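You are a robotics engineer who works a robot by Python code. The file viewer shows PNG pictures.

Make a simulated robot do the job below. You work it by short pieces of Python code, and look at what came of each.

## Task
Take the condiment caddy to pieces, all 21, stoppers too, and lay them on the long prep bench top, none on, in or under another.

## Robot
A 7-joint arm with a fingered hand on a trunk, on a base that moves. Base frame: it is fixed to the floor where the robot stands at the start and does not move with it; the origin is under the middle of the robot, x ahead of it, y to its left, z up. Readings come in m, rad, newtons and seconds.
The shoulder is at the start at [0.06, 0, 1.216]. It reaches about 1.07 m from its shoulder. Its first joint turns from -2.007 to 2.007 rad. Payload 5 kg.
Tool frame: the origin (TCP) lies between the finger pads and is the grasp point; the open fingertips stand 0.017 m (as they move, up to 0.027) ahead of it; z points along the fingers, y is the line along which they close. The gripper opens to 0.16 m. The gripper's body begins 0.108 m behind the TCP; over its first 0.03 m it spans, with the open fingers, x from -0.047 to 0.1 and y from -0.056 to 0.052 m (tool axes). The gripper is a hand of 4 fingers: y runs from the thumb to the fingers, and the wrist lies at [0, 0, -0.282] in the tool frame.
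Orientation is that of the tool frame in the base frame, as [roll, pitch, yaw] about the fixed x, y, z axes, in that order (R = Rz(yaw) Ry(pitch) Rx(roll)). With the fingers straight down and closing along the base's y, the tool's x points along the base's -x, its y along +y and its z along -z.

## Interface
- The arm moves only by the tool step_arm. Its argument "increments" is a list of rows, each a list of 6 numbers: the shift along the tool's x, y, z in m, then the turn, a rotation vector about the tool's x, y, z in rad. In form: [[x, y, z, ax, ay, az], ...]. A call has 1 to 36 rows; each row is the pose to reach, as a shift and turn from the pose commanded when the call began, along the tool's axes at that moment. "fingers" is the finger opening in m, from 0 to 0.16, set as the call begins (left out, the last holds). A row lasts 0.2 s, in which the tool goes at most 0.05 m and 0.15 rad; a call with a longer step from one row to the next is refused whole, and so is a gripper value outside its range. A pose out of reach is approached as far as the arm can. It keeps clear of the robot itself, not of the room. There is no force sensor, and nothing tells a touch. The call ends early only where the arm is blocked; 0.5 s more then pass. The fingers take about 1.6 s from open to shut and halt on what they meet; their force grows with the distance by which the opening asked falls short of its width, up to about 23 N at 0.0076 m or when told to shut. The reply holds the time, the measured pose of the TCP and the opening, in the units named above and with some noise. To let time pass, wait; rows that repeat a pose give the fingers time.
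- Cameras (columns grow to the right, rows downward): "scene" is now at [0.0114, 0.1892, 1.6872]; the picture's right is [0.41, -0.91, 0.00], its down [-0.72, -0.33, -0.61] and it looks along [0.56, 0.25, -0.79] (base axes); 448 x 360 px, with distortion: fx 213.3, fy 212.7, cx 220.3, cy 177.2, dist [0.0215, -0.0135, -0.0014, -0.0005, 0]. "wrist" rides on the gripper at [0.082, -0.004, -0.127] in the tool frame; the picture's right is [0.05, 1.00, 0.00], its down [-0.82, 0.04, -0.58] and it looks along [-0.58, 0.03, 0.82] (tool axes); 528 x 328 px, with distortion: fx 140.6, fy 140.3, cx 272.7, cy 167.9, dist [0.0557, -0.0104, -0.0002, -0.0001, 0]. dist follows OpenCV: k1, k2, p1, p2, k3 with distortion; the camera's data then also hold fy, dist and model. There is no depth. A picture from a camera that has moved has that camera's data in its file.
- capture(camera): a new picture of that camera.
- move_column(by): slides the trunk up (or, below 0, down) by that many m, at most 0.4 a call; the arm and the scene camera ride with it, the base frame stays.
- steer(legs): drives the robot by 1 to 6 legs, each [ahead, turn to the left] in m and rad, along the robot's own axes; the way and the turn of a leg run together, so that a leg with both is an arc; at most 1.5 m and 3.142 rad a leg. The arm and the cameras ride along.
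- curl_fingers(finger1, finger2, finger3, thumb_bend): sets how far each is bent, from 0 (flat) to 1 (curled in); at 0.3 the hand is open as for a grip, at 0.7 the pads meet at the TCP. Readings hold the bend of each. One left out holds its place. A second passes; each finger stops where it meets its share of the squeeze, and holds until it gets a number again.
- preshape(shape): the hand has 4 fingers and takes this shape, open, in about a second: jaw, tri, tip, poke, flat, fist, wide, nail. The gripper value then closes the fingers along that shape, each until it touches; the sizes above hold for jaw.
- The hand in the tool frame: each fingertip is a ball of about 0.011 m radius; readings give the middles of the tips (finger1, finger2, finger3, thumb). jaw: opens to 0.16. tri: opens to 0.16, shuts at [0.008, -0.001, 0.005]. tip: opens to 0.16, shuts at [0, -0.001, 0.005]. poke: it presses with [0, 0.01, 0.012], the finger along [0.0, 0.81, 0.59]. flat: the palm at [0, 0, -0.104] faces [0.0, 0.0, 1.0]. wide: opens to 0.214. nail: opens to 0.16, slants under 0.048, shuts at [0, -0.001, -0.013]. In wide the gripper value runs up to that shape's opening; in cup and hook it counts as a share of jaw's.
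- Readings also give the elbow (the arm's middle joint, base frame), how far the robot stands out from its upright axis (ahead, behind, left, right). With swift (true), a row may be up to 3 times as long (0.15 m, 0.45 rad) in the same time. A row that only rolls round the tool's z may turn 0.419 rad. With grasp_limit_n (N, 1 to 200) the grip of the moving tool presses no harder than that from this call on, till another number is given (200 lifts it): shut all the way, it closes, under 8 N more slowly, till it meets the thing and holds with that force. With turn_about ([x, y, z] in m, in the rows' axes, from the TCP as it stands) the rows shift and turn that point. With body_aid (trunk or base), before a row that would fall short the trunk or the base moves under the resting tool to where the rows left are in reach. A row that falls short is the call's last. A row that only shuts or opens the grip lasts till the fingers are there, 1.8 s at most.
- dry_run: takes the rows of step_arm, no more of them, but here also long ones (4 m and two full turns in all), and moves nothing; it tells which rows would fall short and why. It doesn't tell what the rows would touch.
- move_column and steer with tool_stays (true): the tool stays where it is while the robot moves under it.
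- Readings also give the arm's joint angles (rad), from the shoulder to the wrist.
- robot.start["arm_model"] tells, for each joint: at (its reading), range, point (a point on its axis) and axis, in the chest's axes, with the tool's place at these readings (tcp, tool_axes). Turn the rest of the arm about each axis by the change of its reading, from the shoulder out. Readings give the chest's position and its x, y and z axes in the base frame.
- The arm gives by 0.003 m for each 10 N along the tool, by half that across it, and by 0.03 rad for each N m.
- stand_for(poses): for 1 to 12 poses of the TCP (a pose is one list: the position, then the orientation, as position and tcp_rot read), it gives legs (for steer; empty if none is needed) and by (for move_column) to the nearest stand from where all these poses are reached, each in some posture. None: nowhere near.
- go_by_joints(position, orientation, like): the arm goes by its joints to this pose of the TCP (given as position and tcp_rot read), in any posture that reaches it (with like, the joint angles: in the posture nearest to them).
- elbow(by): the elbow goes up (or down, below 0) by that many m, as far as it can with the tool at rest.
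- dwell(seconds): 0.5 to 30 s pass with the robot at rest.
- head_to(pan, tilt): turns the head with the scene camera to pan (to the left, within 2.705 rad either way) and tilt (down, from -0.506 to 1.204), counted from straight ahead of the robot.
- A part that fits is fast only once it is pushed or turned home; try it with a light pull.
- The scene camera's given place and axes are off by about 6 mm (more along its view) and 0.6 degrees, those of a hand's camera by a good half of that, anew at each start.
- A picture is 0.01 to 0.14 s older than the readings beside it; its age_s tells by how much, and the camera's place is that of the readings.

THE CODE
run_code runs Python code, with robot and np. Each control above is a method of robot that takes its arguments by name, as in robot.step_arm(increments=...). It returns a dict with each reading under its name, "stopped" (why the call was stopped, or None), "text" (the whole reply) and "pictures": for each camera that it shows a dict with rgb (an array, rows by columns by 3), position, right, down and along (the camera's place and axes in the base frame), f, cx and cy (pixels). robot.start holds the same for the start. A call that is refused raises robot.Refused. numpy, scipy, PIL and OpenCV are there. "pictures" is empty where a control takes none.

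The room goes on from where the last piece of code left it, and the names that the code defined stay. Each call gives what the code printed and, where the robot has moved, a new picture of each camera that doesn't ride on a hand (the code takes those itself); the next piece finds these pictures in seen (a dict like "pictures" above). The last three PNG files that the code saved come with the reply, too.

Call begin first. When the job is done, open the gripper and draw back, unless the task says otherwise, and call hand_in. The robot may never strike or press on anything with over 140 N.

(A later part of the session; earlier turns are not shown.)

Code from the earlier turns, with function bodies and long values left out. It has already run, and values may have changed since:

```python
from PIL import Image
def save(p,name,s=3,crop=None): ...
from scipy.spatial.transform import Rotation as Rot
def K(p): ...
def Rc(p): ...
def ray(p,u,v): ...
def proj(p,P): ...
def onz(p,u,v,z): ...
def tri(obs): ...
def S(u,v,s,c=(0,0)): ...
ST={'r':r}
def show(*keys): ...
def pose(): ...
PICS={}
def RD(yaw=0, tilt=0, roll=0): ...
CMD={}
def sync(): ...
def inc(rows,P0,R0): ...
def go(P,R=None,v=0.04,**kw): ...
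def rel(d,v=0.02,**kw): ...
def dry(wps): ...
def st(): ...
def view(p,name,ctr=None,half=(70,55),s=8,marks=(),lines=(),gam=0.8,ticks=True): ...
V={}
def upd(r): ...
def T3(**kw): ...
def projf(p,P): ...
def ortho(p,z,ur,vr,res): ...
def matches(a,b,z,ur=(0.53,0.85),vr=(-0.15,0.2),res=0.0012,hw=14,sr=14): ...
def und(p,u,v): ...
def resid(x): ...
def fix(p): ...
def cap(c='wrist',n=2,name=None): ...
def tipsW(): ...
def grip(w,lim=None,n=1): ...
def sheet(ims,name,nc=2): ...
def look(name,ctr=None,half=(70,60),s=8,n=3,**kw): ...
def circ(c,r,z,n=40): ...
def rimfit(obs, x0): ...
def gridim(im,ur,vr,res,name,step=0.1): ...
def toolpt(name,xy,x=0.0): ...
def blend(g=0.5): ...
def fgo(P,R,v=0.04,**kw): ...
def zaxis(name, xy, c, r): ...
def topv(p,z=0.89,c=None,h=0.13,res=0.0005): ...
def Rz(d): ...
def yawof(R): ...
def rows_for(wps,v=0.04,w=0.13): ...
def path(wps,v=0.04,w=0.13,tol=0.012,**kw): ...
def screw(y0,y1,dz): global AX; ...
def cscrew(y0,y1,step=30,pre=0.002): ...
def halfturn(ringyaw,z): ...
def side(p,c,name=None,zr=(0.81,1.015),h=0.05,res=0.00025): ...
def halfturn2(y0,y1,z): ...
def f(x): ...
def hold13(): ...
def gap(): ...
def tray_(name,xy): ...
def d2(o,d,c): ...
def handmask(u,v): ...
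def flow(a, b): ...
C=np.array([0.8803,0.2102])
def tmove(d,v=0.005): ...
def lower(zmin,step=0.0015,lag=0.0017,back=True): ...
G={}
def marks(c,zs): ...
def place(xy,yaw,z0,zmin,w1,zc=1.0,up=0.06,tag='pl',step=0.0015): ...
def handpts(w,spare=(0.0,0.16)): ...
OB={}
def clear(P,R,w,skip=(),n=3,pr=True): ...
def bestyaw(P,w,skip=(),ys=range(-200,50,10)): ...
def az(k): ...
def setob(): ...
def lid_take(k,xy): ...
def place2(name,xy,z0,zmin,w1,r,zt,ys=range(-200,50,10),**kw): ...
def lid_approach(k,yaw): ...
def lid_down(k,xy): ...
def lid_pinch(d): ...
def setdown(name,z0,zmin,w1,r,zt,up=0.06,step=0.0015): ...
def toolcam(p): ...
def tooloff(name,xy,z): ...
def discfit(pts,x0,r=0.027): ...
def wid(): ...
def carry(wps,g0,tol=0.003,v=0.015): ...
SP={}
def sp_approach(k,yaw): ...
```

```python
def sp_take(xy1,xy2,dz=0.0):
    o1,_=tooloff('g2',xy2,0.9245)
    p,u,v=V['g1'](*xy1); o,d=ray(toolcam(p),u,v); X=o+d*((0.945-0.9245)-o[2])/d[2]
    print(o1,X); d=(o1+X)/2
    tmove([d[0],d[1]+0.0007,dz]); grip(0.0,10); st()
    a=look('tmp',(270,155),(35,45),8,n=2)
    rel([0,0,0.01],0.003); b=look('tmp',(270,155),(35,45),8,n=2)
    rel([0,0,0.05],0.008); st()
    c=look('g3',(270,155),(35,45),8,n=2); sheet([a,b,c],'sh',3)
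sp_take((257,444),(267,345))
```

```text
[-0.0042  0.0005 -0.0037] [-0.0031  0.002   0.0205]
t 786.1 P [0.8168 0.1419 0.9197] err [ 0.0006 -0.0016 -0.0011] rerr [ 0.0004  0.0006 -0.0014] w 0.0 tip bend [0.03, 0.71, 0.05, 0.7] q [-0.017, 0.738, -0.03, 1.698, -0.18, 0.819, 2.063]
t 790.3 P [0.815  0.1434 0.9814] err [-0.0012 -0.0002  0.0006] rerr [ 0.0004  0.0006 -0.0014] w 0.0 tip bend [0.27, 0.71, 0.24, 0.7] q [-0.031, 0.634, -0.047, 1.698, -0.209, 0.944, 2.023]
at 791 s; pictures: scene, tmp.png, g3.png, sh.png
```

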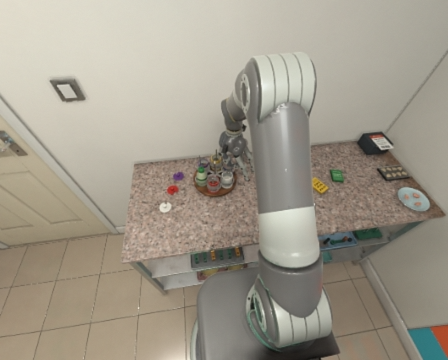

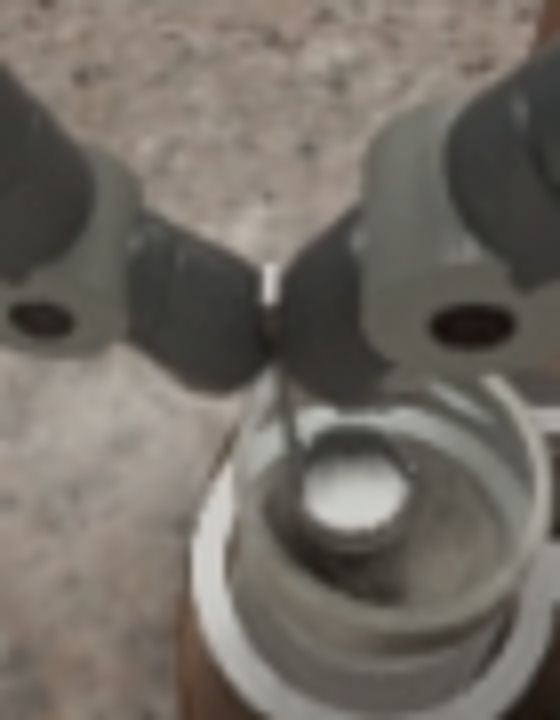

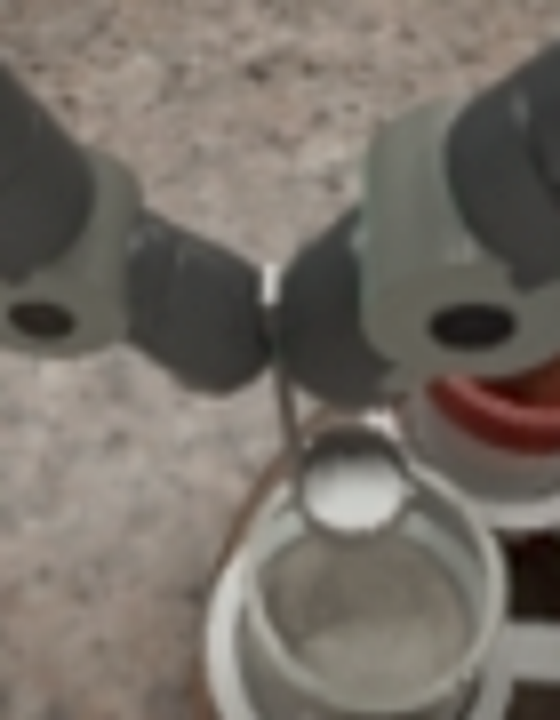

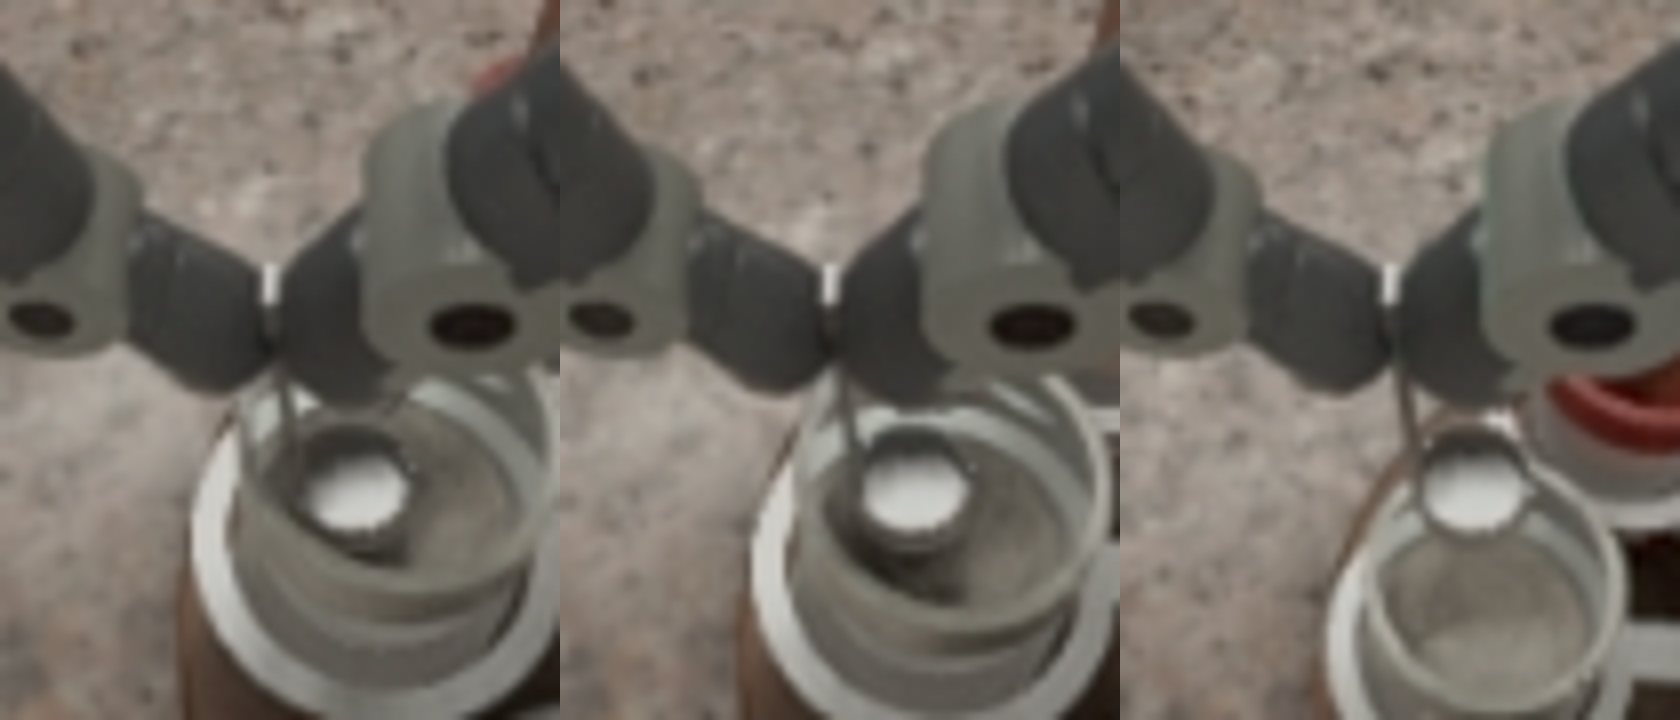

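```python
OB.pop('whitesp')
def sp_place(name,xy,roll=-6,ys=range(-220,50,10)):
    y=bestyaw([*xy,0.862],0.025,ys=ys); R=RD(y,0,roll); assert clear([*xy,0.860],R,0.025)>0.012
    path([([*CMD['P'][:2],1.01],None,0.015),([*xy,1.0],R,0.025),([*xy,0.89],R,0.025)],w=0.11); blend()
    fgo([*xy,0.874],R,0.008)
    a=look('tmp',(270,150),(45,50),5,n=1)
    if not lower(0.852,0.0015,0.0014): raise RuntimeError('no touchdown')
    b=look('tmp',(270,150),(45,50),5,n=1)
    grip(0.008); upd(robot.dwell(seconds=1)); c=look('tmp',(270,150),(45,50),5,n=1)
    grip(0.025); upd(robot.dwell(seconds=1)); d=look('tmp',(270,150),(45,50),5,n=1)
    OB[name]=(np.array(xy),0.02,0.872); sheet([a,b,c,d],'pl',4)
sp_place('sp_white',(0.835,-0.15))
```

```text
yaw (0.03, -70, 10)
clear [(0.044, 'yellowlid', 3), (0.0542, 'sleeve', 1), (0.0838, 'pack1', 4)]
touch [(0.8726, -0.6), (0.8712, -0.1), (0.8697, -0.7), (0.8682, -0.4), (0.8667, -0.0), (0.8652, 0.4), (0.8637, 0.6), (0.8622, 1.7)] contact z 0.8645958021854823
at 816 s; pictures: scene, tmp.png, pl.png
```

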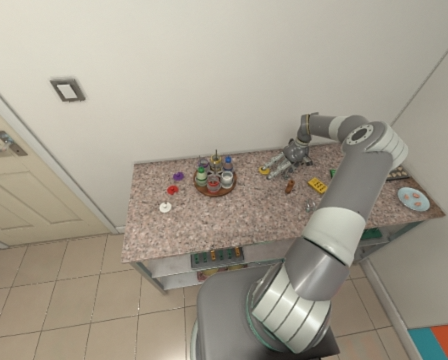

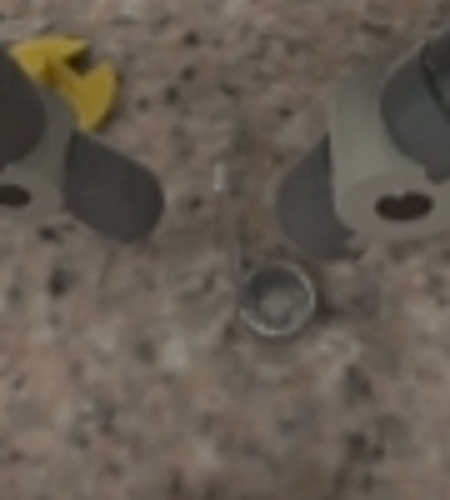

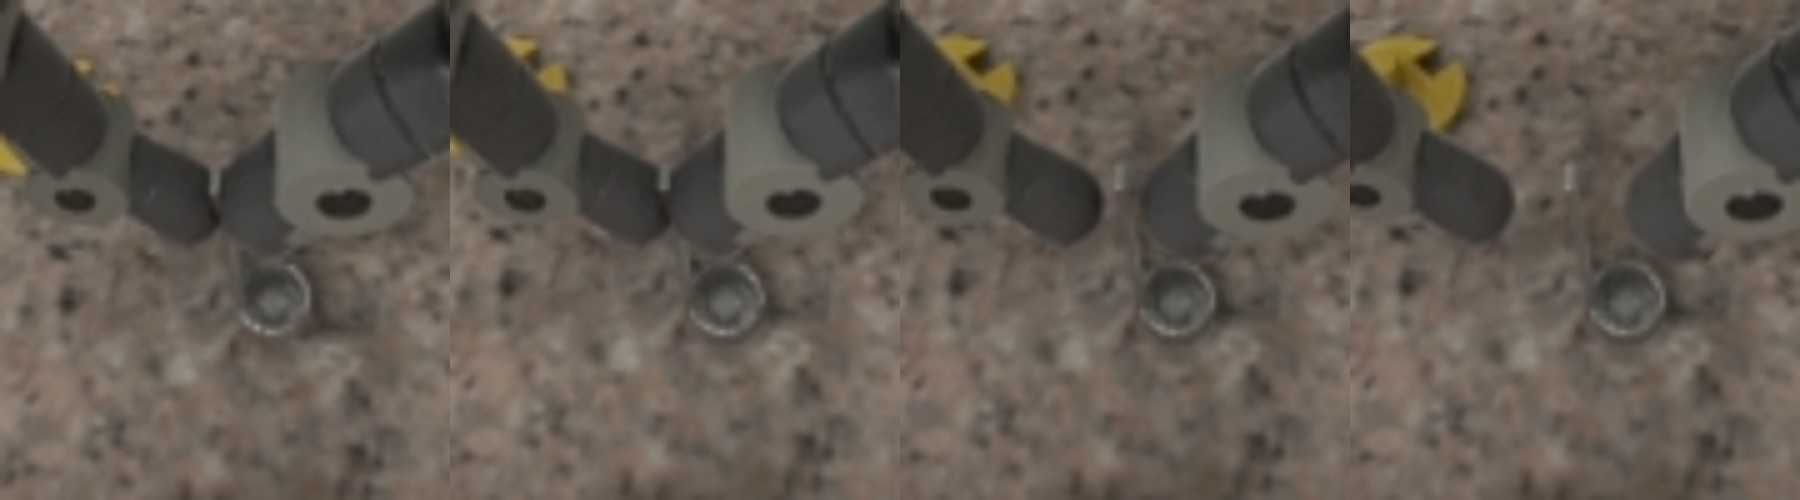

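```python
rel([0,0,0.03],0.008); rel([0,0,0.12],0.03); blend()
def sp_approach(k,yaw):
    g=SP[k]; R=RD(yaw,0,-6); assert clear([g[0],g[1],0.92],R,0.02,skip=(k+'sp',))>0.006
    fgo([*CMD['P'][:2],max(1.0,CMD['P'][2])],CMD['R'],0.03)
    fgo([g[0],g[1],1.0],R,fingers=0.02); fgo([g[0],g[1],0.945],R,0.02)
    a=look('g1',(270,165),(35,45),8,marks=[[*CMD['P'][:2],0.9245]])
    fgo([g[0],g[1],0.921],R,0.01); st()
    b=look('g2',(270,165),(35,45),8,marks=[[*CMD['P'][:2],0.9245]]); sheet([a,b],'sh')
def sp_take(k,xy2):
    o1,X=tooloff('g2',xy2,0.9245); print(o1)
    rel([*(X[:2]-CMD['P'][:2]),0],0.005); tmove([0.0005,0.0005,0]); grip(0.0,10); st()
    a=look('tmp',(270,155),(35,45),6,n=2)
    rel([0,0,0.01],0.003); rel([0,0,0.05],0.008)
    c=look('g3',(270,155),(35,45),6,n=2); sheet([a,c],'sh',2); OB.pop(k+'sp')
sp_approach('red',-104)
```

```text
clear [(0.0091, 'bluecap', 3), (0.0132, 'rod', 1), (0.0155, 'bluenoz', 3)]
t 825.7 P [0.7934 0.2306 0.9219] err [-0.0002  0.0004  0.0004] rerr [-0.002  -0.0007  0.0002] w 0.0195 tip bend [0.01, 0.65, 0.03, 0.65] q [0.066, 0.684, 0.302, 1.855, -0.616, 0.66, 0.611]
at 826 s; pictures: scene, g1.png, g2.png, sh.png
```

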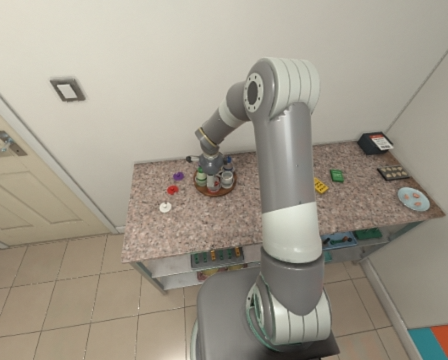

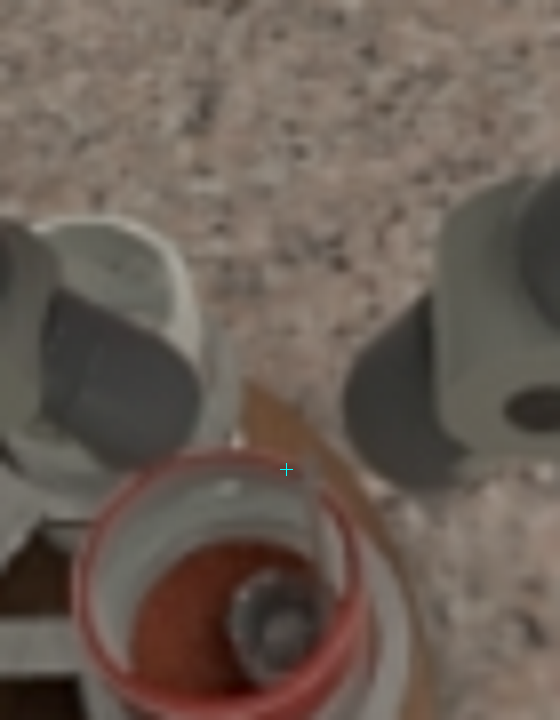

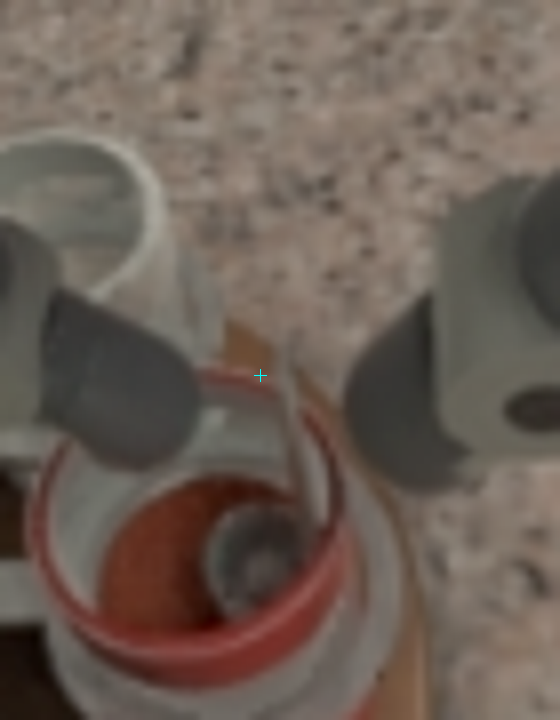

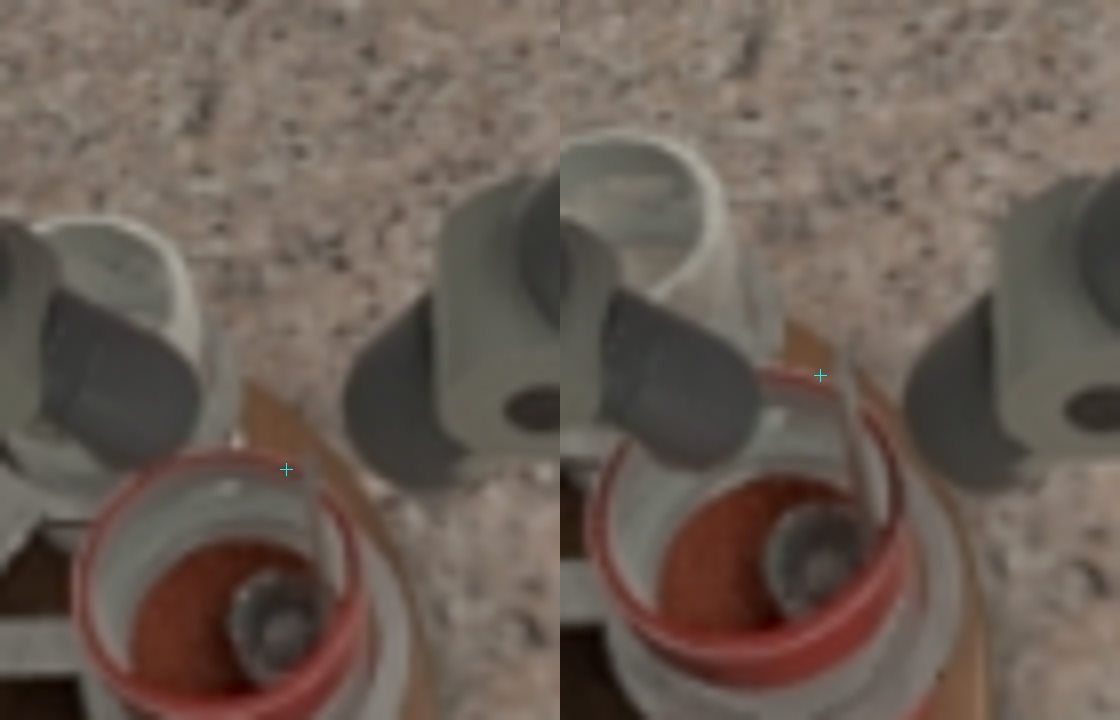

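```python
sp_take('red',(284,361))
```

```text
[-0.0021 -0.0018 -0.0033]
t 828.7 P [0.7907 0.2298 0.9203] err [-0.0009  0.0008 -0.0012] rerr [-0.004  -0.0007  0.0002] w 0.0 tip bend [0.06, 0.7, 0.06, 0.7] q [0.066, 0.681, 0.3, 1.864, -0.614, 0.653, 0.614]
at 833 s; pictures: scene, tmp.png, g3.png, sh.png
```

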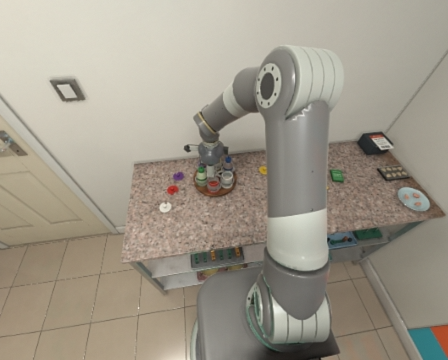

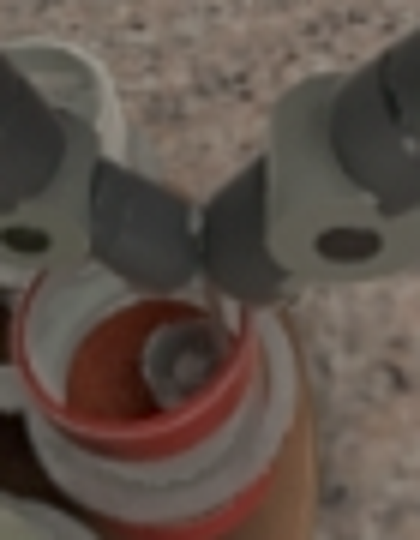

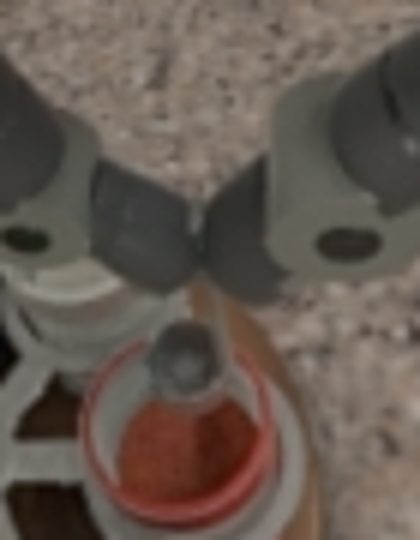

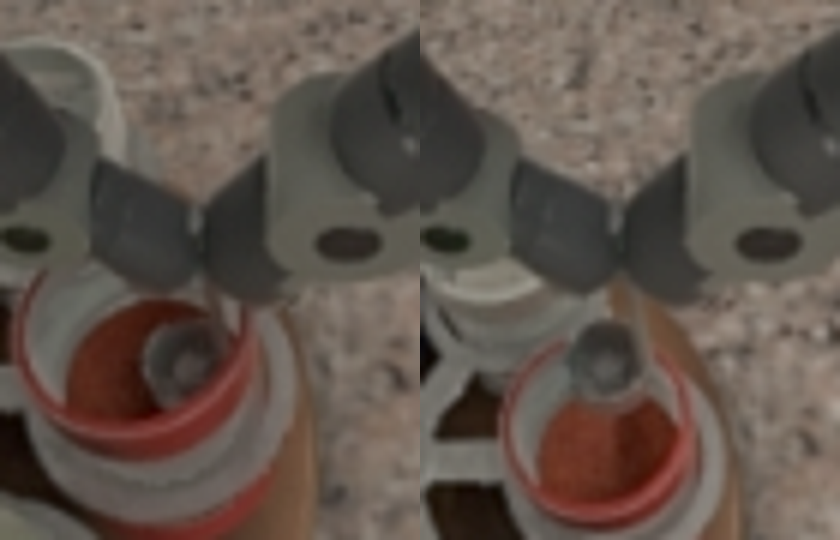

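```python
sp_place('sp_red',(0.825,-0.065))
rel([0,0,0.03],0.008); rel([0,0,0.12],0.03); blend()
import shutil; shutil.copy('pl.png','pl0.png')
sp_approach('purple',-222)
Image.open('pl0.png').save('pl1.png')
```

```text
yaw (0.0286, -20, -40)
clear [(0.0199, 'sleeve', 4), (0.03, 'sp_white', 4), (0.0363, 'yellowlid', 2)]
touch [(0.8718, -0.4), (0.8703, -0.1), (0.8688, 0.1), (0.8673, -0.2), (0.8658, 1.1)] contact z 0.8673342247709293
clear [(0.005, 'wall', 6), (0.008, 'bluecap', 1), (0.0116, 'rod', 3)]
Traceback (most recent call last):
  File "code89", line 5, in <module>
    sp_approach('purple',-222)
    ~~~~~~~~~~~^^^^^^^^^^^^^^^
  File "code87", line 4, in sp_approach
    g=SP[k]; R=RD(yaw,0,-6); assert clear([g[0],g[1],0.92],R,0.02,skip=(k+'sp',))>0.006
                                    ^^^^^^^^^^^^^^^^^^^^^^^^^^^^^^^^^^^^^^^^^^^^^^^^^^^
AssertionError
at 852 s; pictures: scene, tmp.png, pl.png, pl0.png
```

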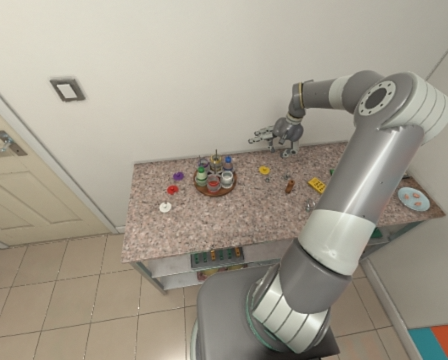

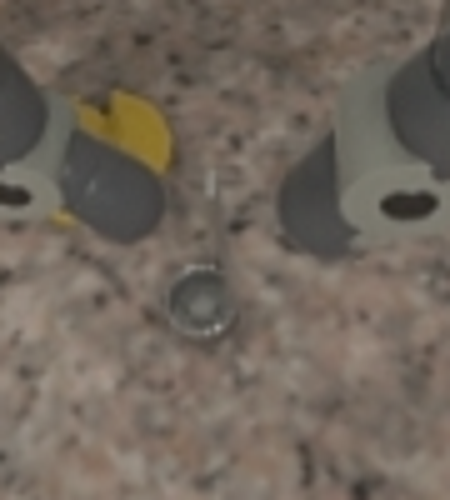

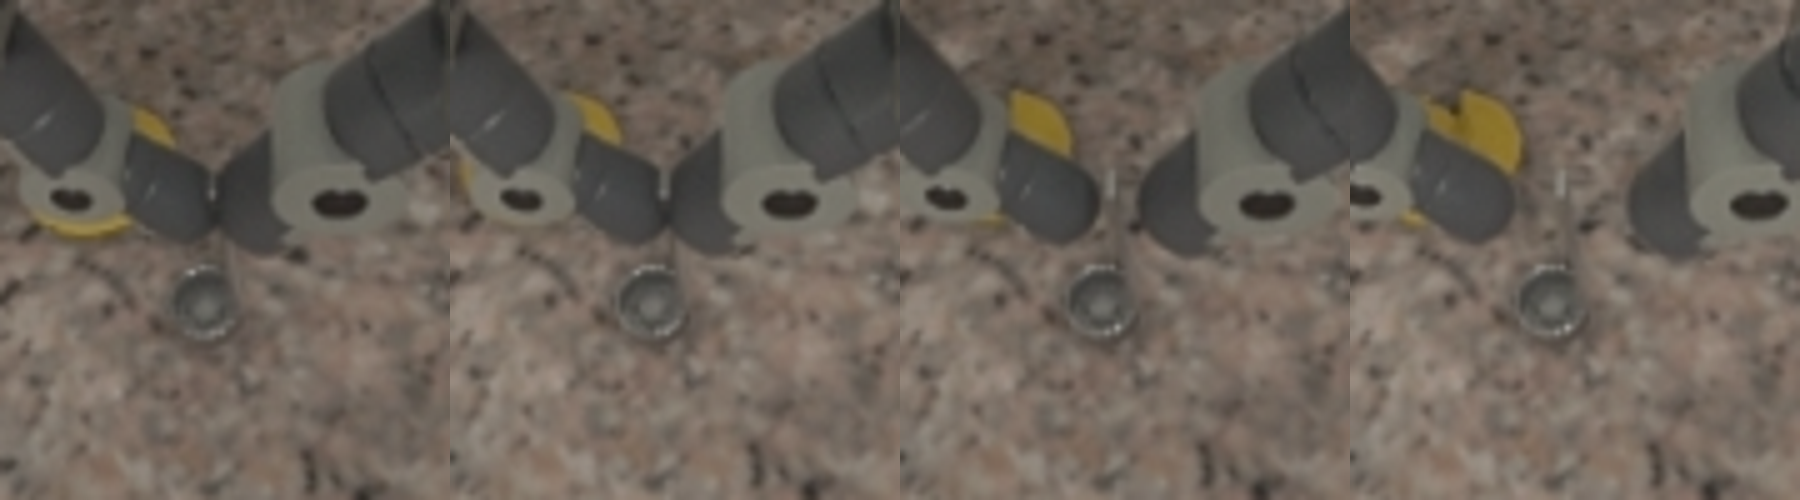

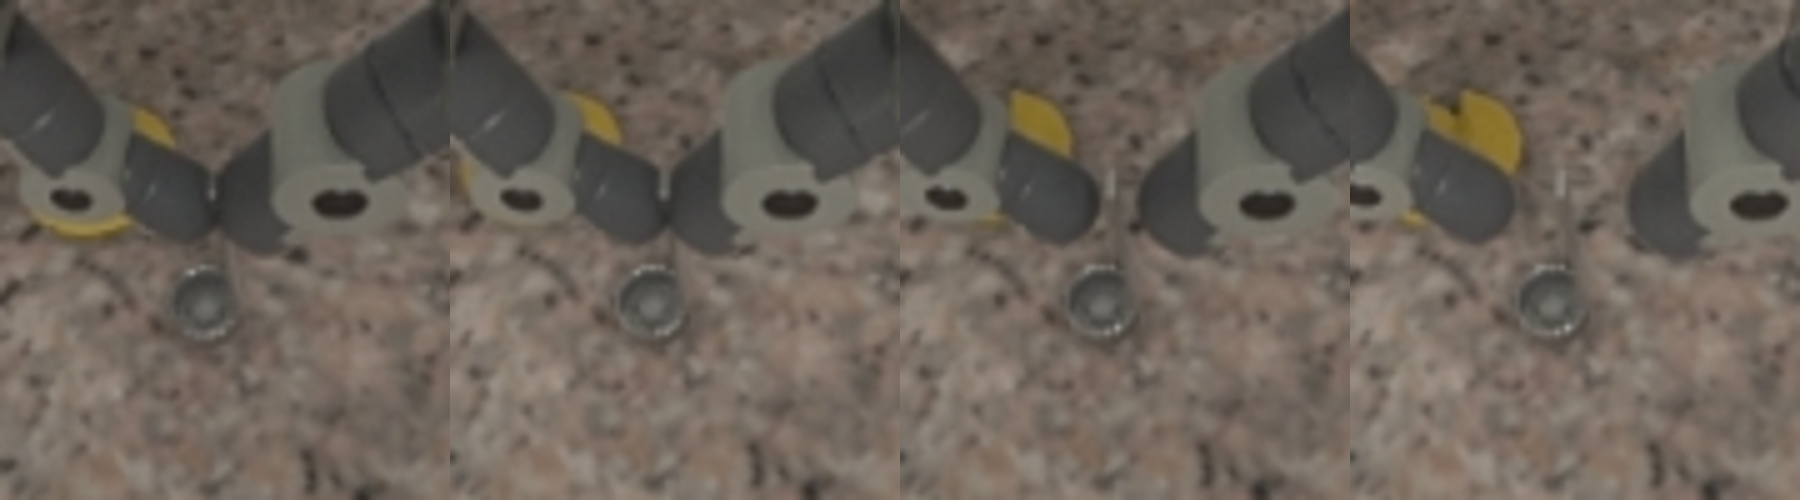

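```python
_path=path
def path(wps,v=0.04,w=0.13,**kw):
    for P,R in rows_for(wps,v,w):
        h=handpts(0.05); X=P+h[:,:3]@R.T
        assert (1.048-X[:,0]-h[:,3]).min()>0.003,('wall',P,yawof(R))
    return _path(wps,v,w,**kw)
fgo([0.78,0.10,1.03],RD(0,10)); upd(robot.preshape(shape='wide'))
fgo([0.72,0.30,1.0],RD(-20,20));fgo([0.765,0.31,0.915],RD(-25,38),0.03); st()
a=look('s2',[*G['green'][:2],0.89],(45,60),8)
I=side(PICS['s2'],G['green'],zr=(0.81,0.95),h=0.04,res=0.00015); I.save('sd.png')
```

```text
t 858.4 P [0.7661 0.3115 0.9143] err [ 0.0005  0.0007 -0.0003] rerr [-0.0017  0.0029  0.0029] w 0.2131 wide bend [0.08, 0.09, 0.08, 0.0] q [-0.337, 0.689, 0.269, 2.133, -1.925, 0.813, 0.764]
at 859 s; pictures: scene, s2.png, sd.png
```

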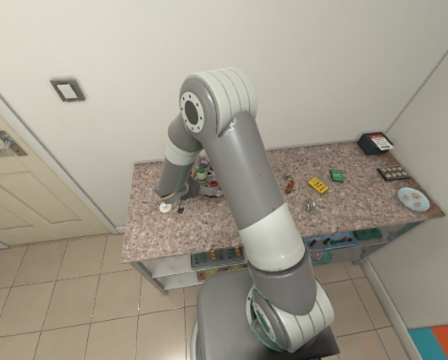

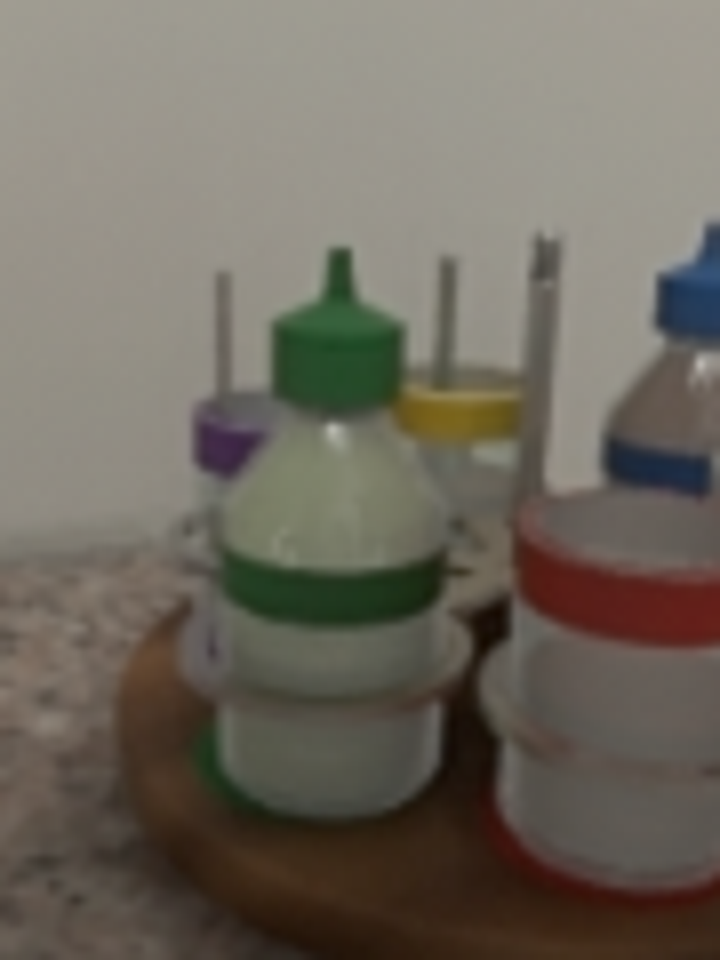

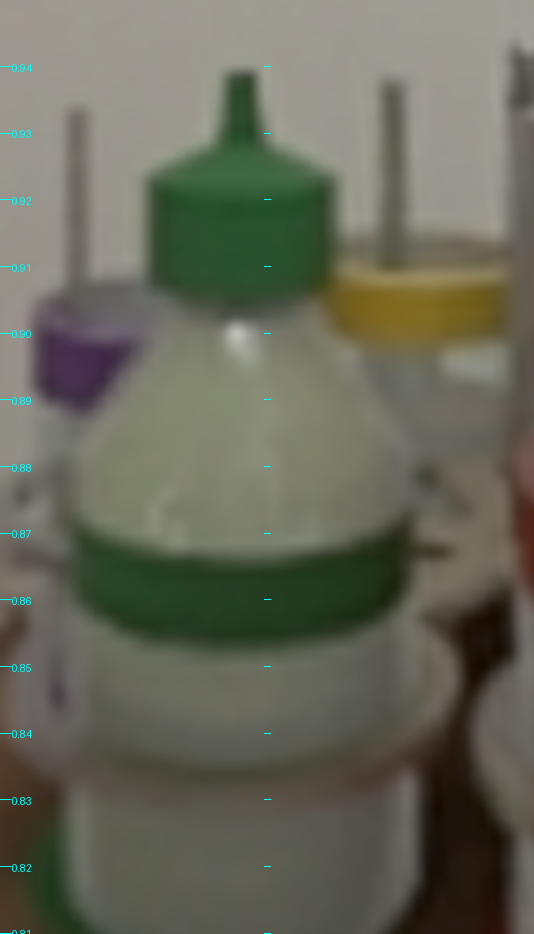

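```python
fgo([0.72,0.30,1.02],RD(-20,20),0.03); fgo([0.78,0.30,1.06],RD(-40,0)); upd(robot.preshape(shape='tip')); grip(0.046)
fgo([0.82,0.30,1.04],RD(-140,0)); fgo([0.83,0.30,1.02],RD(-225,-10)); st()
g=np.array([0.858,0.278,0.915])
for yaw in (-235,-245):
    print(dry([(g+[0,0,0.05],RD(yaw,-20)),(g,RD(yaw,-22)),(g+[0,0,0.013],RD(yaw,-45))])[:300])
    clear(g,RD(yaw,-22),0.046,skip=('green','greencap','greennoz'))
look('g1',g,(60,60),7,marks=marks(g,(0.9395,0.923)))
```

```text
t 871.8 P [0.8298 0.2979 1.0188] err [-0.0001 -0.0011 -0.0006] rerr [0.0001 0.0031 0.0018] w 0.0449 tip bend [0.02, 0.59, 0.02, 0.59] q [-0.431, 0.611, -0.141, 1.635, -0.361, 0.96, 2.498]
every row is in reach
fingertips at the last pose, as now bent (base frame): [[0.627, 0.479, 0.959], [0.668, 0.56, 0.924], [0.589, 0.501, 0.918], [0.703, 0.618, 0.925]]
clear [(0.0108, 'red', 2), (0.0246, 'purple', 4), (0.038, 'white', 1)]
every row is in reach
fingertips at the last pose, as now bent (base frame): [[0.609, 0.491, 0.959], [0.663, 0.563, 0.924], [0.575, 0.519, 0.918], [0.707, 0.614, 0.925]]
clear [(0.012, 'red', 2), (0.0202, 'purple', 4), (0.0373, 'purplesp', 4)]
at 872 s; pictures: scene, g1.png
```

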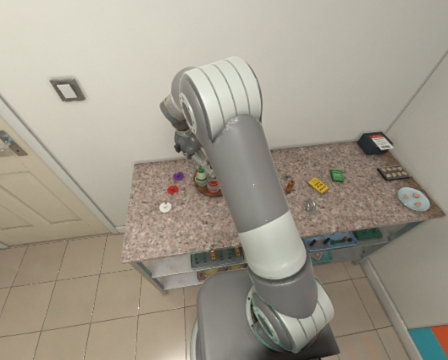

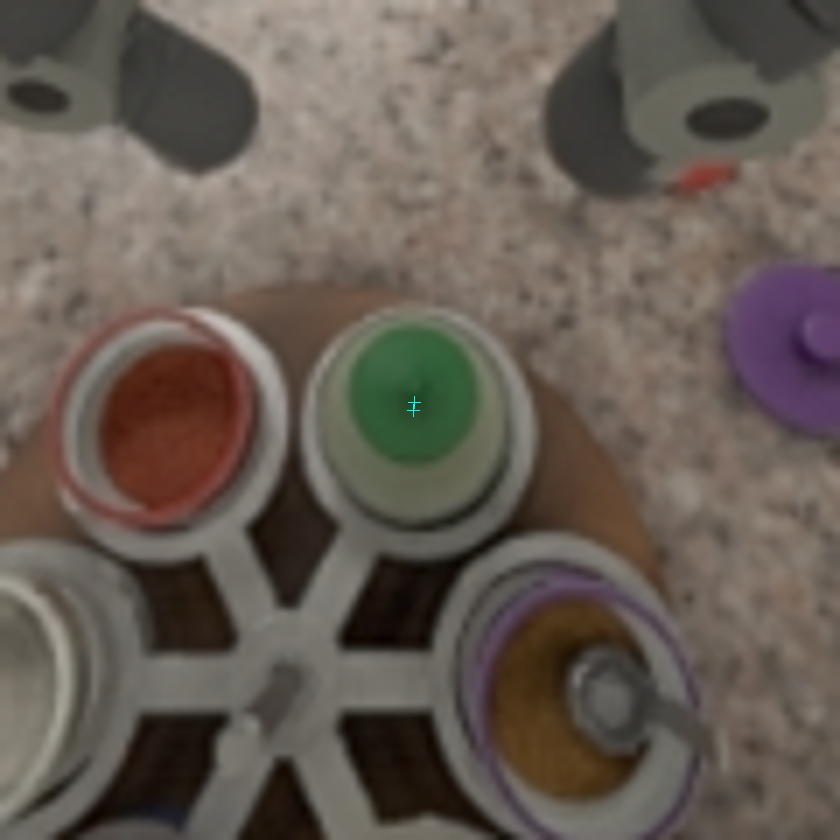

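```python
g=onz(*V['g1'](413,392),0.923); g[2]=0.9155; print(g)
PO=np.array([0,-0.0008,0.005])
YW=-243
def pp(g,tilt): R=RD(YW,tilt); return g-R@PO,R
fgo(*pp(g+[0,0,0.06],-20),0.02); fgo(*pp(g+[0,0,0.02],-20),0.01); fgo(*pp(g,-20),0.007); st()
look('g2',(270,175),(50,50),8,marks=[g,g+[0,0,0.0075],g+[0,0,0.024]]+tipsW())
```

```text
[0.8551 0.2806 0.9155]
t 875.6 P [0.8543 0.2811 0.9203] err [ 0.0004 -0.0003  0.0001] rerr [ 0.0022  0.0035 -0.003 ] w 0.0449 tip bend [0.02, 0.59, 0.02, 0.59] q [-0.733, 0.911, -0.527, 1.557, -0.129, 0.834, 2.784]
at 876 s; pictures: scene, g2.png
```

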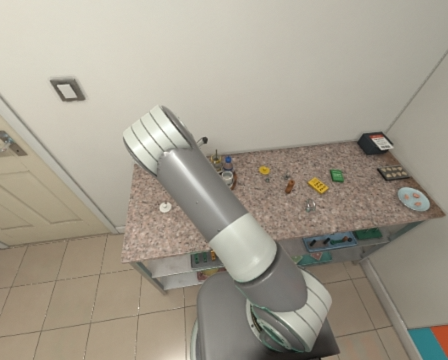

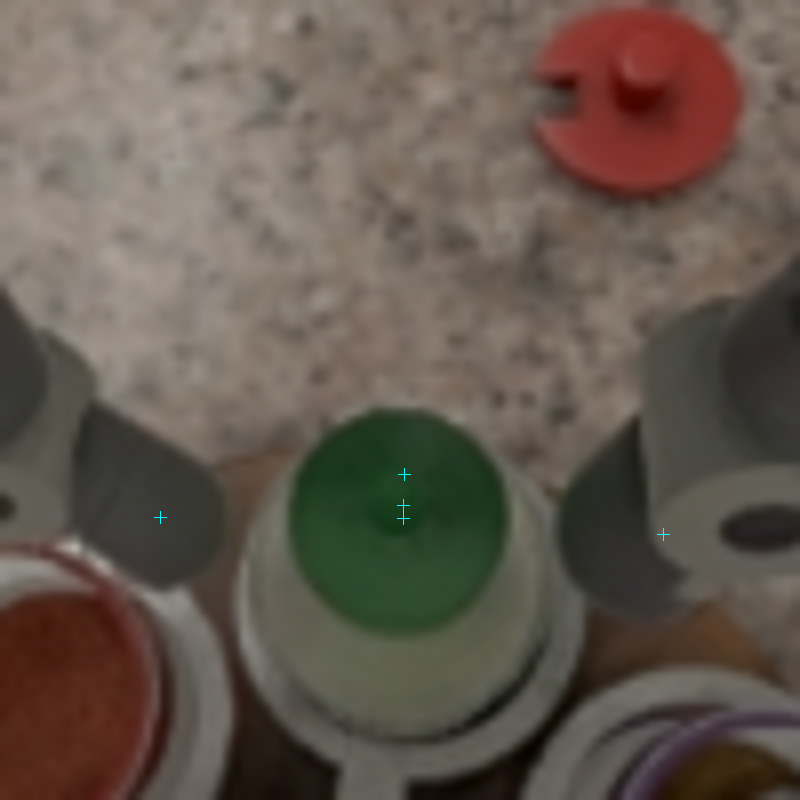

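```python
tmove([0.0008,-0.0008,0]); g=CMD['P']+CMD['R']@PO
grip(0.0,200); st()
upd(robot.curl_fingers(finger1=0.0,finger3=0.6)); upd(robot.curl_fingers(finger3=0.73)); upd(robot.dwell(seconds=0.5)); st(); print(ST['r']['fingertips'])
look('g2',(270,175),(50,50),8,marks=tipsW())
```

```text
t 878.4 P [0.8556 0.2802 0.9192] err [ 0.0006 -0.0009 -0.0013] rerr [ 0.0015  0.0035 -0.0011] w 0.0248 tip bend [0.16, 0.64, 0.16, 0.64] q [-0.731, 0.915, -0.525, 1.552, -0.129, 0.836, 2.784]
t 881.0 P [0.8558 0.2804 0.9193] err [ 0.0008 -0.0008 -0.0012] rerr [ 0.0035  0.0035 -0.0011] w 0.1396 fingers bend [0.0, 0.64, 0.6, 0.64] q [-0.731, 0.915, -0.525, 1.552, -0.129, 0.838, 2.784]
[[0.0295, 0.1265, -0.0161], [-0.0006, 0.0216, 0.0062], [-0.0303, 0.029, 0.0118], [-0.0003, -0.0242, 0.0035]]
at 882 s; pictures: scene, g2.png
```

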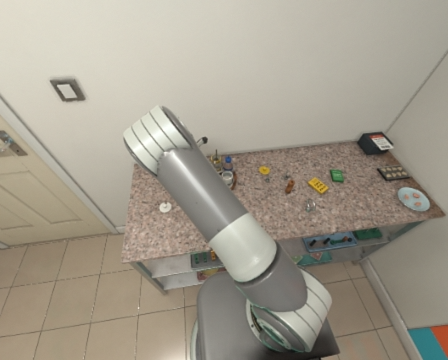

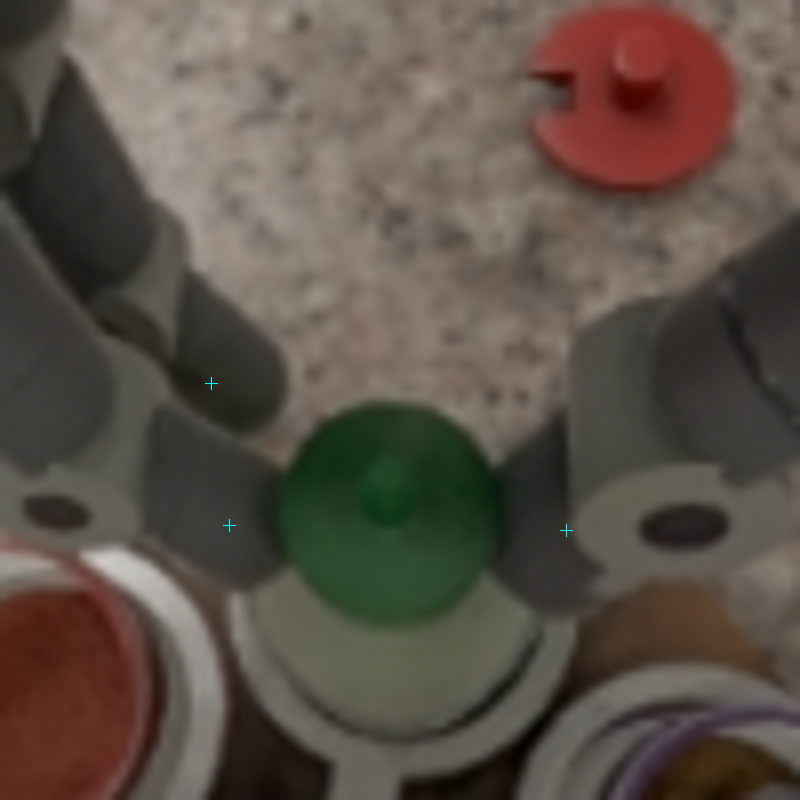

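```python
for b in (0.68,0.73):
    r=upd(robot.curl_fingers(finger3=b)); print(r['bend'],r['fingertips'],r['stopped'])
print(r['text'])
look('g2',(270,175),(50,50),8,marks=tipsW())
```

```text
[0.0, 0.64, 0.68, 0.64] [[0.0295, 0.1265, -0.0161], [-0.0006, 0.0216, 0.0062], [-0.0301, 0.0145, 0.0056], [-0.0003, -0.0242, 0.0035]] None
[0.0, 0.64, 0.73, 0.64] [[0.0295, 0.1265, -0.0161], [-0.0006, 0.0216, 0.0062], [-0.0293, 0.0035, 0.002], [-0.0003, -0.0242, 0.0035]] None
time: 883.3
position: [0.6791, 0.5915, 0.9193]
tcp_rot: [-3.138, -0.354, -0.697]
gripper_width: 0.1396
shape: fingers
bend: [0.0, 0.64, 0.73, 0.64]
fingertips: [[0.0295, 0.1265, -0.0161], [-0.0006, 0.0216, 0.0062], [-0.0293, 0.0035, 0.002], [-0.0003, -0.0242, 0.0035]]
joint angles: [-0.731, 0.915, -0.525, 1.552, -0.129, 0.838, 2.784]
elbow: [0.3254, 0.5128, 1.4258]
trunk travel left (down, up): [-0.825, 0.165]
robot x, y, heading: [0.1104, 0.2006, 0.401]
stands out: [0.745, 0.302, 0.345, 0.345]
chest position: [0.1121, 0.202, 1.2153]
chest axes: [[0.9192, 0.3939, -0.0002], [-0.3939, 0.9192, -0.0002], [0.0001, 0.0003, 1.0]]
head pan, tilt: [-0.15, 0.901]
at 884 s; pictures: scene, g2.png
```

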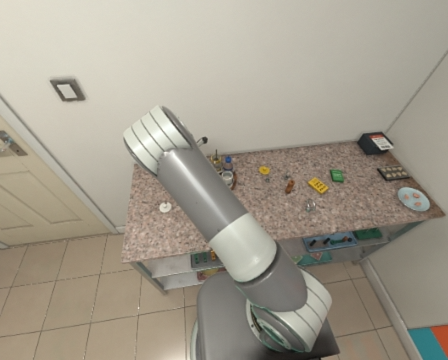

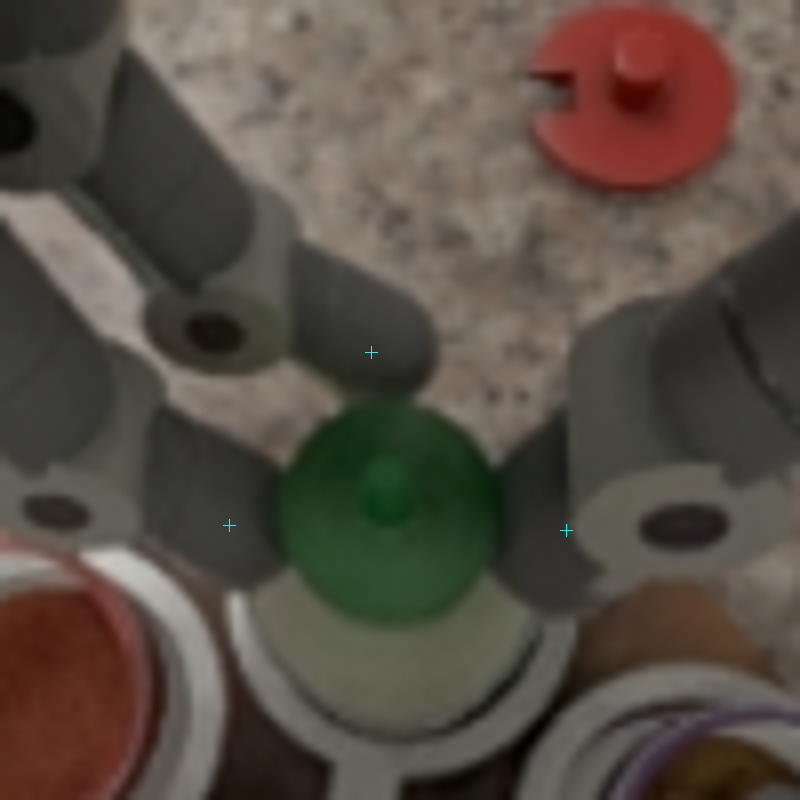

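```python
r=upd(robot.curl_fingers(finger3=0.742)); print(r['fingertips'])
print(dry([pp(g,-38),pp(g+[0,0,0.012],-53)])[:200])
ims=[]
def stepto(t,dz):
    go(*pp(g+[0,0,dz],t),0.003,w=0.04); P,R=pose(); print(t,dz,'err',P-CMD['P'],Rot.from_matrix(CMD['R'].T@R).as_rotvec(),ST['r']['fingertips'][1:],ST['r']['joint angles'][-1])
    ims.append(look('tmp',(270,168),(40,50),5,n=2))
for t,dz in ((-30,0),(-36,0),(-40,0.0005)): stepto(t,dz)
sheet(ims,'sh',3)
```

```text
[[0.0295, 0.1265, -0.0161], [-0.0006, 0.0216, 0.0062], [-0.0305, 0.0018, -0.0005], [-0.0003, -0.0242, 0.0035]]
every row is in reach
fingertips at the last pose, as now bent (base frame): [[0.599, 0.494, 0.965], [0.666, 0.574, 0.928], [0.661, 0.604, 0.907], [0.694, 0.61, 0.929]]
-30 0 err [ 0.0001 -0.0005  0.0004] [-0.0003 -0.0036 -0.0022] [[-0.0006, 0.0216, 0.0062], [-0.0305, 0.0018, -0.0005], [-0.0003, -0.0242, 0.0035]] 2.808
-36 0 err [-0.0008  0.0002 -0.0003] [-0.0009 -0.0023  0.0004] [[-0.0006, 0.0216, 0.0062], [-0.0299, 0.0006, 0.0], [-0.0003, -0.0242, 0.0035]] 2.822
-40 0.0005 err [0.0002 0.0016 0.0013] [ 0.0003 -0.0051  0.0003] [[-0.0006, 0.0216, 0.0062], [-0.0305, 0.0019, -0.0004], [-0.0003, -0.0242, 0.0035]] 2.813
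at 889 s; pictures: scene, tmp.png, sh.png
```

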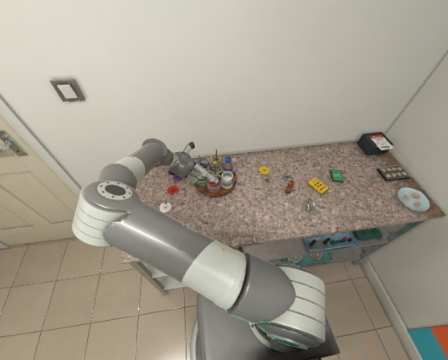

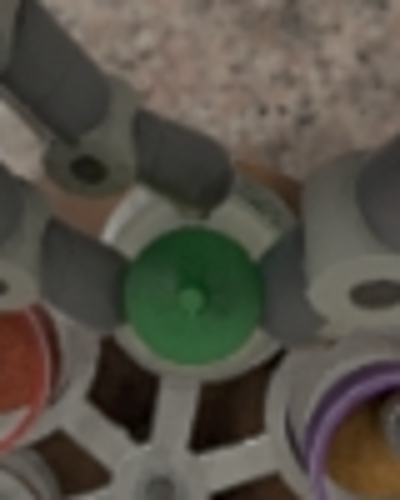

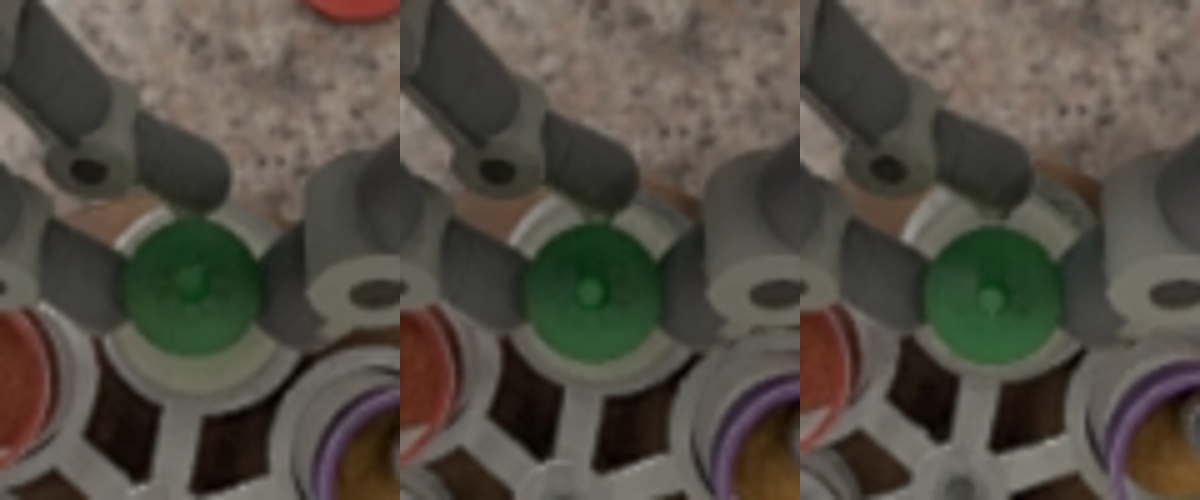

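```python
ims=[]
for t,dz in ((-44,0.001),(-48,0.002),(-52,0.004)): stepto(t,dz)
sheet(ims,'sh',3); print(ST['r']['elbow'])
```

```text
-44 0.001 err [-0.0001  0.0026 -0.0003] [ 0.0005 -0.0079 -0.0011] [[-0.0006, 0.0216, 0.0062], [-0.0297, -0.0008, -0.0024], [-0.0003, -0.0242, 0.0035]] 2.808
-48 0.002 err [ 0.0011  0.0024 -0.0005] [ 0.0017 -0.0128 -0.001 ] [[-0.0006, 0.0216, 0.0062], [-0.0301, -0.0012, -0.0021], [-0.0003, -0.0242, 0.0035]] 2.803
-52 0.004 err [0.0006 0.0012 0.0006] [ 0.0035 -0.0066  0.0009] [[-0.0006, 0.0216, 0.0062], [-0.03, -0.0007, -0.0023], [-0.0003, -0.0242, 0.0035]] 2.805
[0.1612, 0.6115, 1.2391]
at 893 s; pictures: scene, tmp.png, sh.png
```

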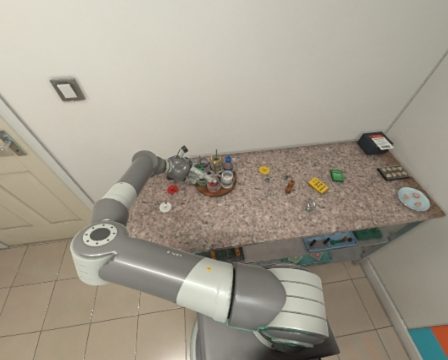

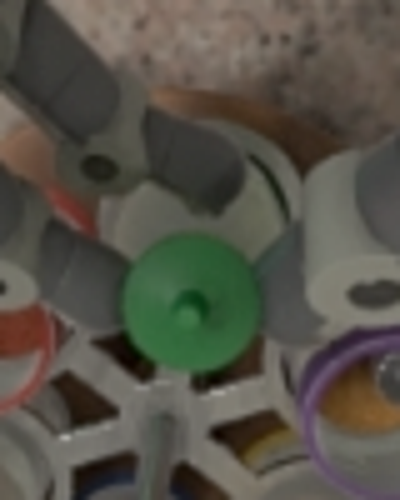

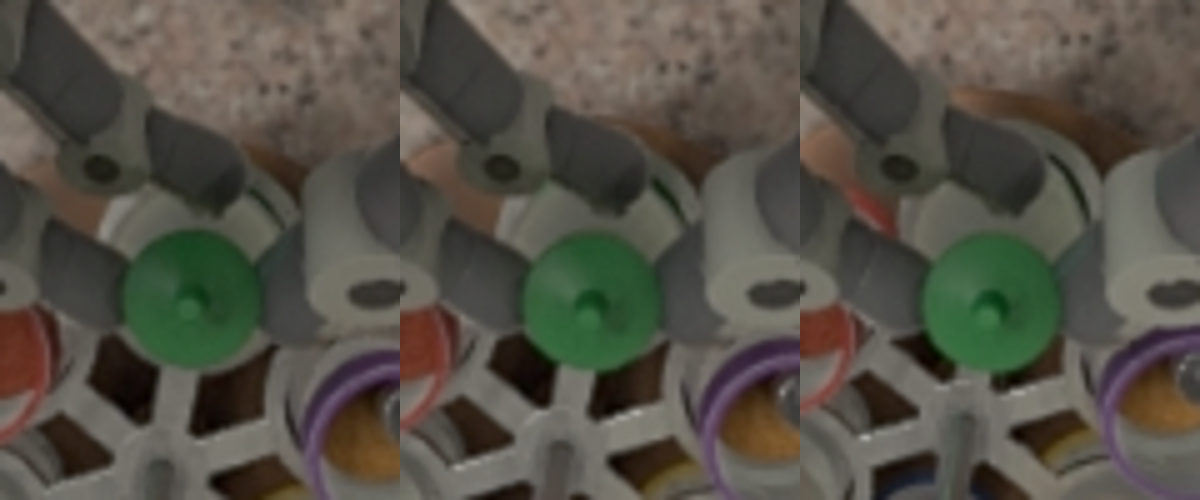

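```python
ims=[look('tmp',(270,168),(60,70),5,n=2)]
go(*pp(g+[0,0,0.010],-52),0.002); st(); print(ST['r']['fingertips'])
ims.append(look('tmp',(270,168),(60,70),5,n=2)); sheet(ims,'sh',2)
s1=cap('scene',n=4,name='s1'); view(s1,'s1',g,(30,30),14)
```

```text
t 895.0 P [0.855  0.2842 0.9292] err [0.001  0.0011 0.0003] rerr [ 0.0026  0.0004 -0.0016] w 0.1393 fingers bend [0.0, 0.64, 0.75, 0.64] q [-1.302, 1.497, -1.234, 1.508, 0.229, 1.011, 2.747]
[[0.0295, 0.1265, -0.0161], [-0.0006, 0.0216, 0.0062], [-0.0297, -0.0017, 0.0002], [-0.0003, -0.0242, 0.0035]]
at 895 s; pictures: scene, tmp.png, sh.png, s1.png
```

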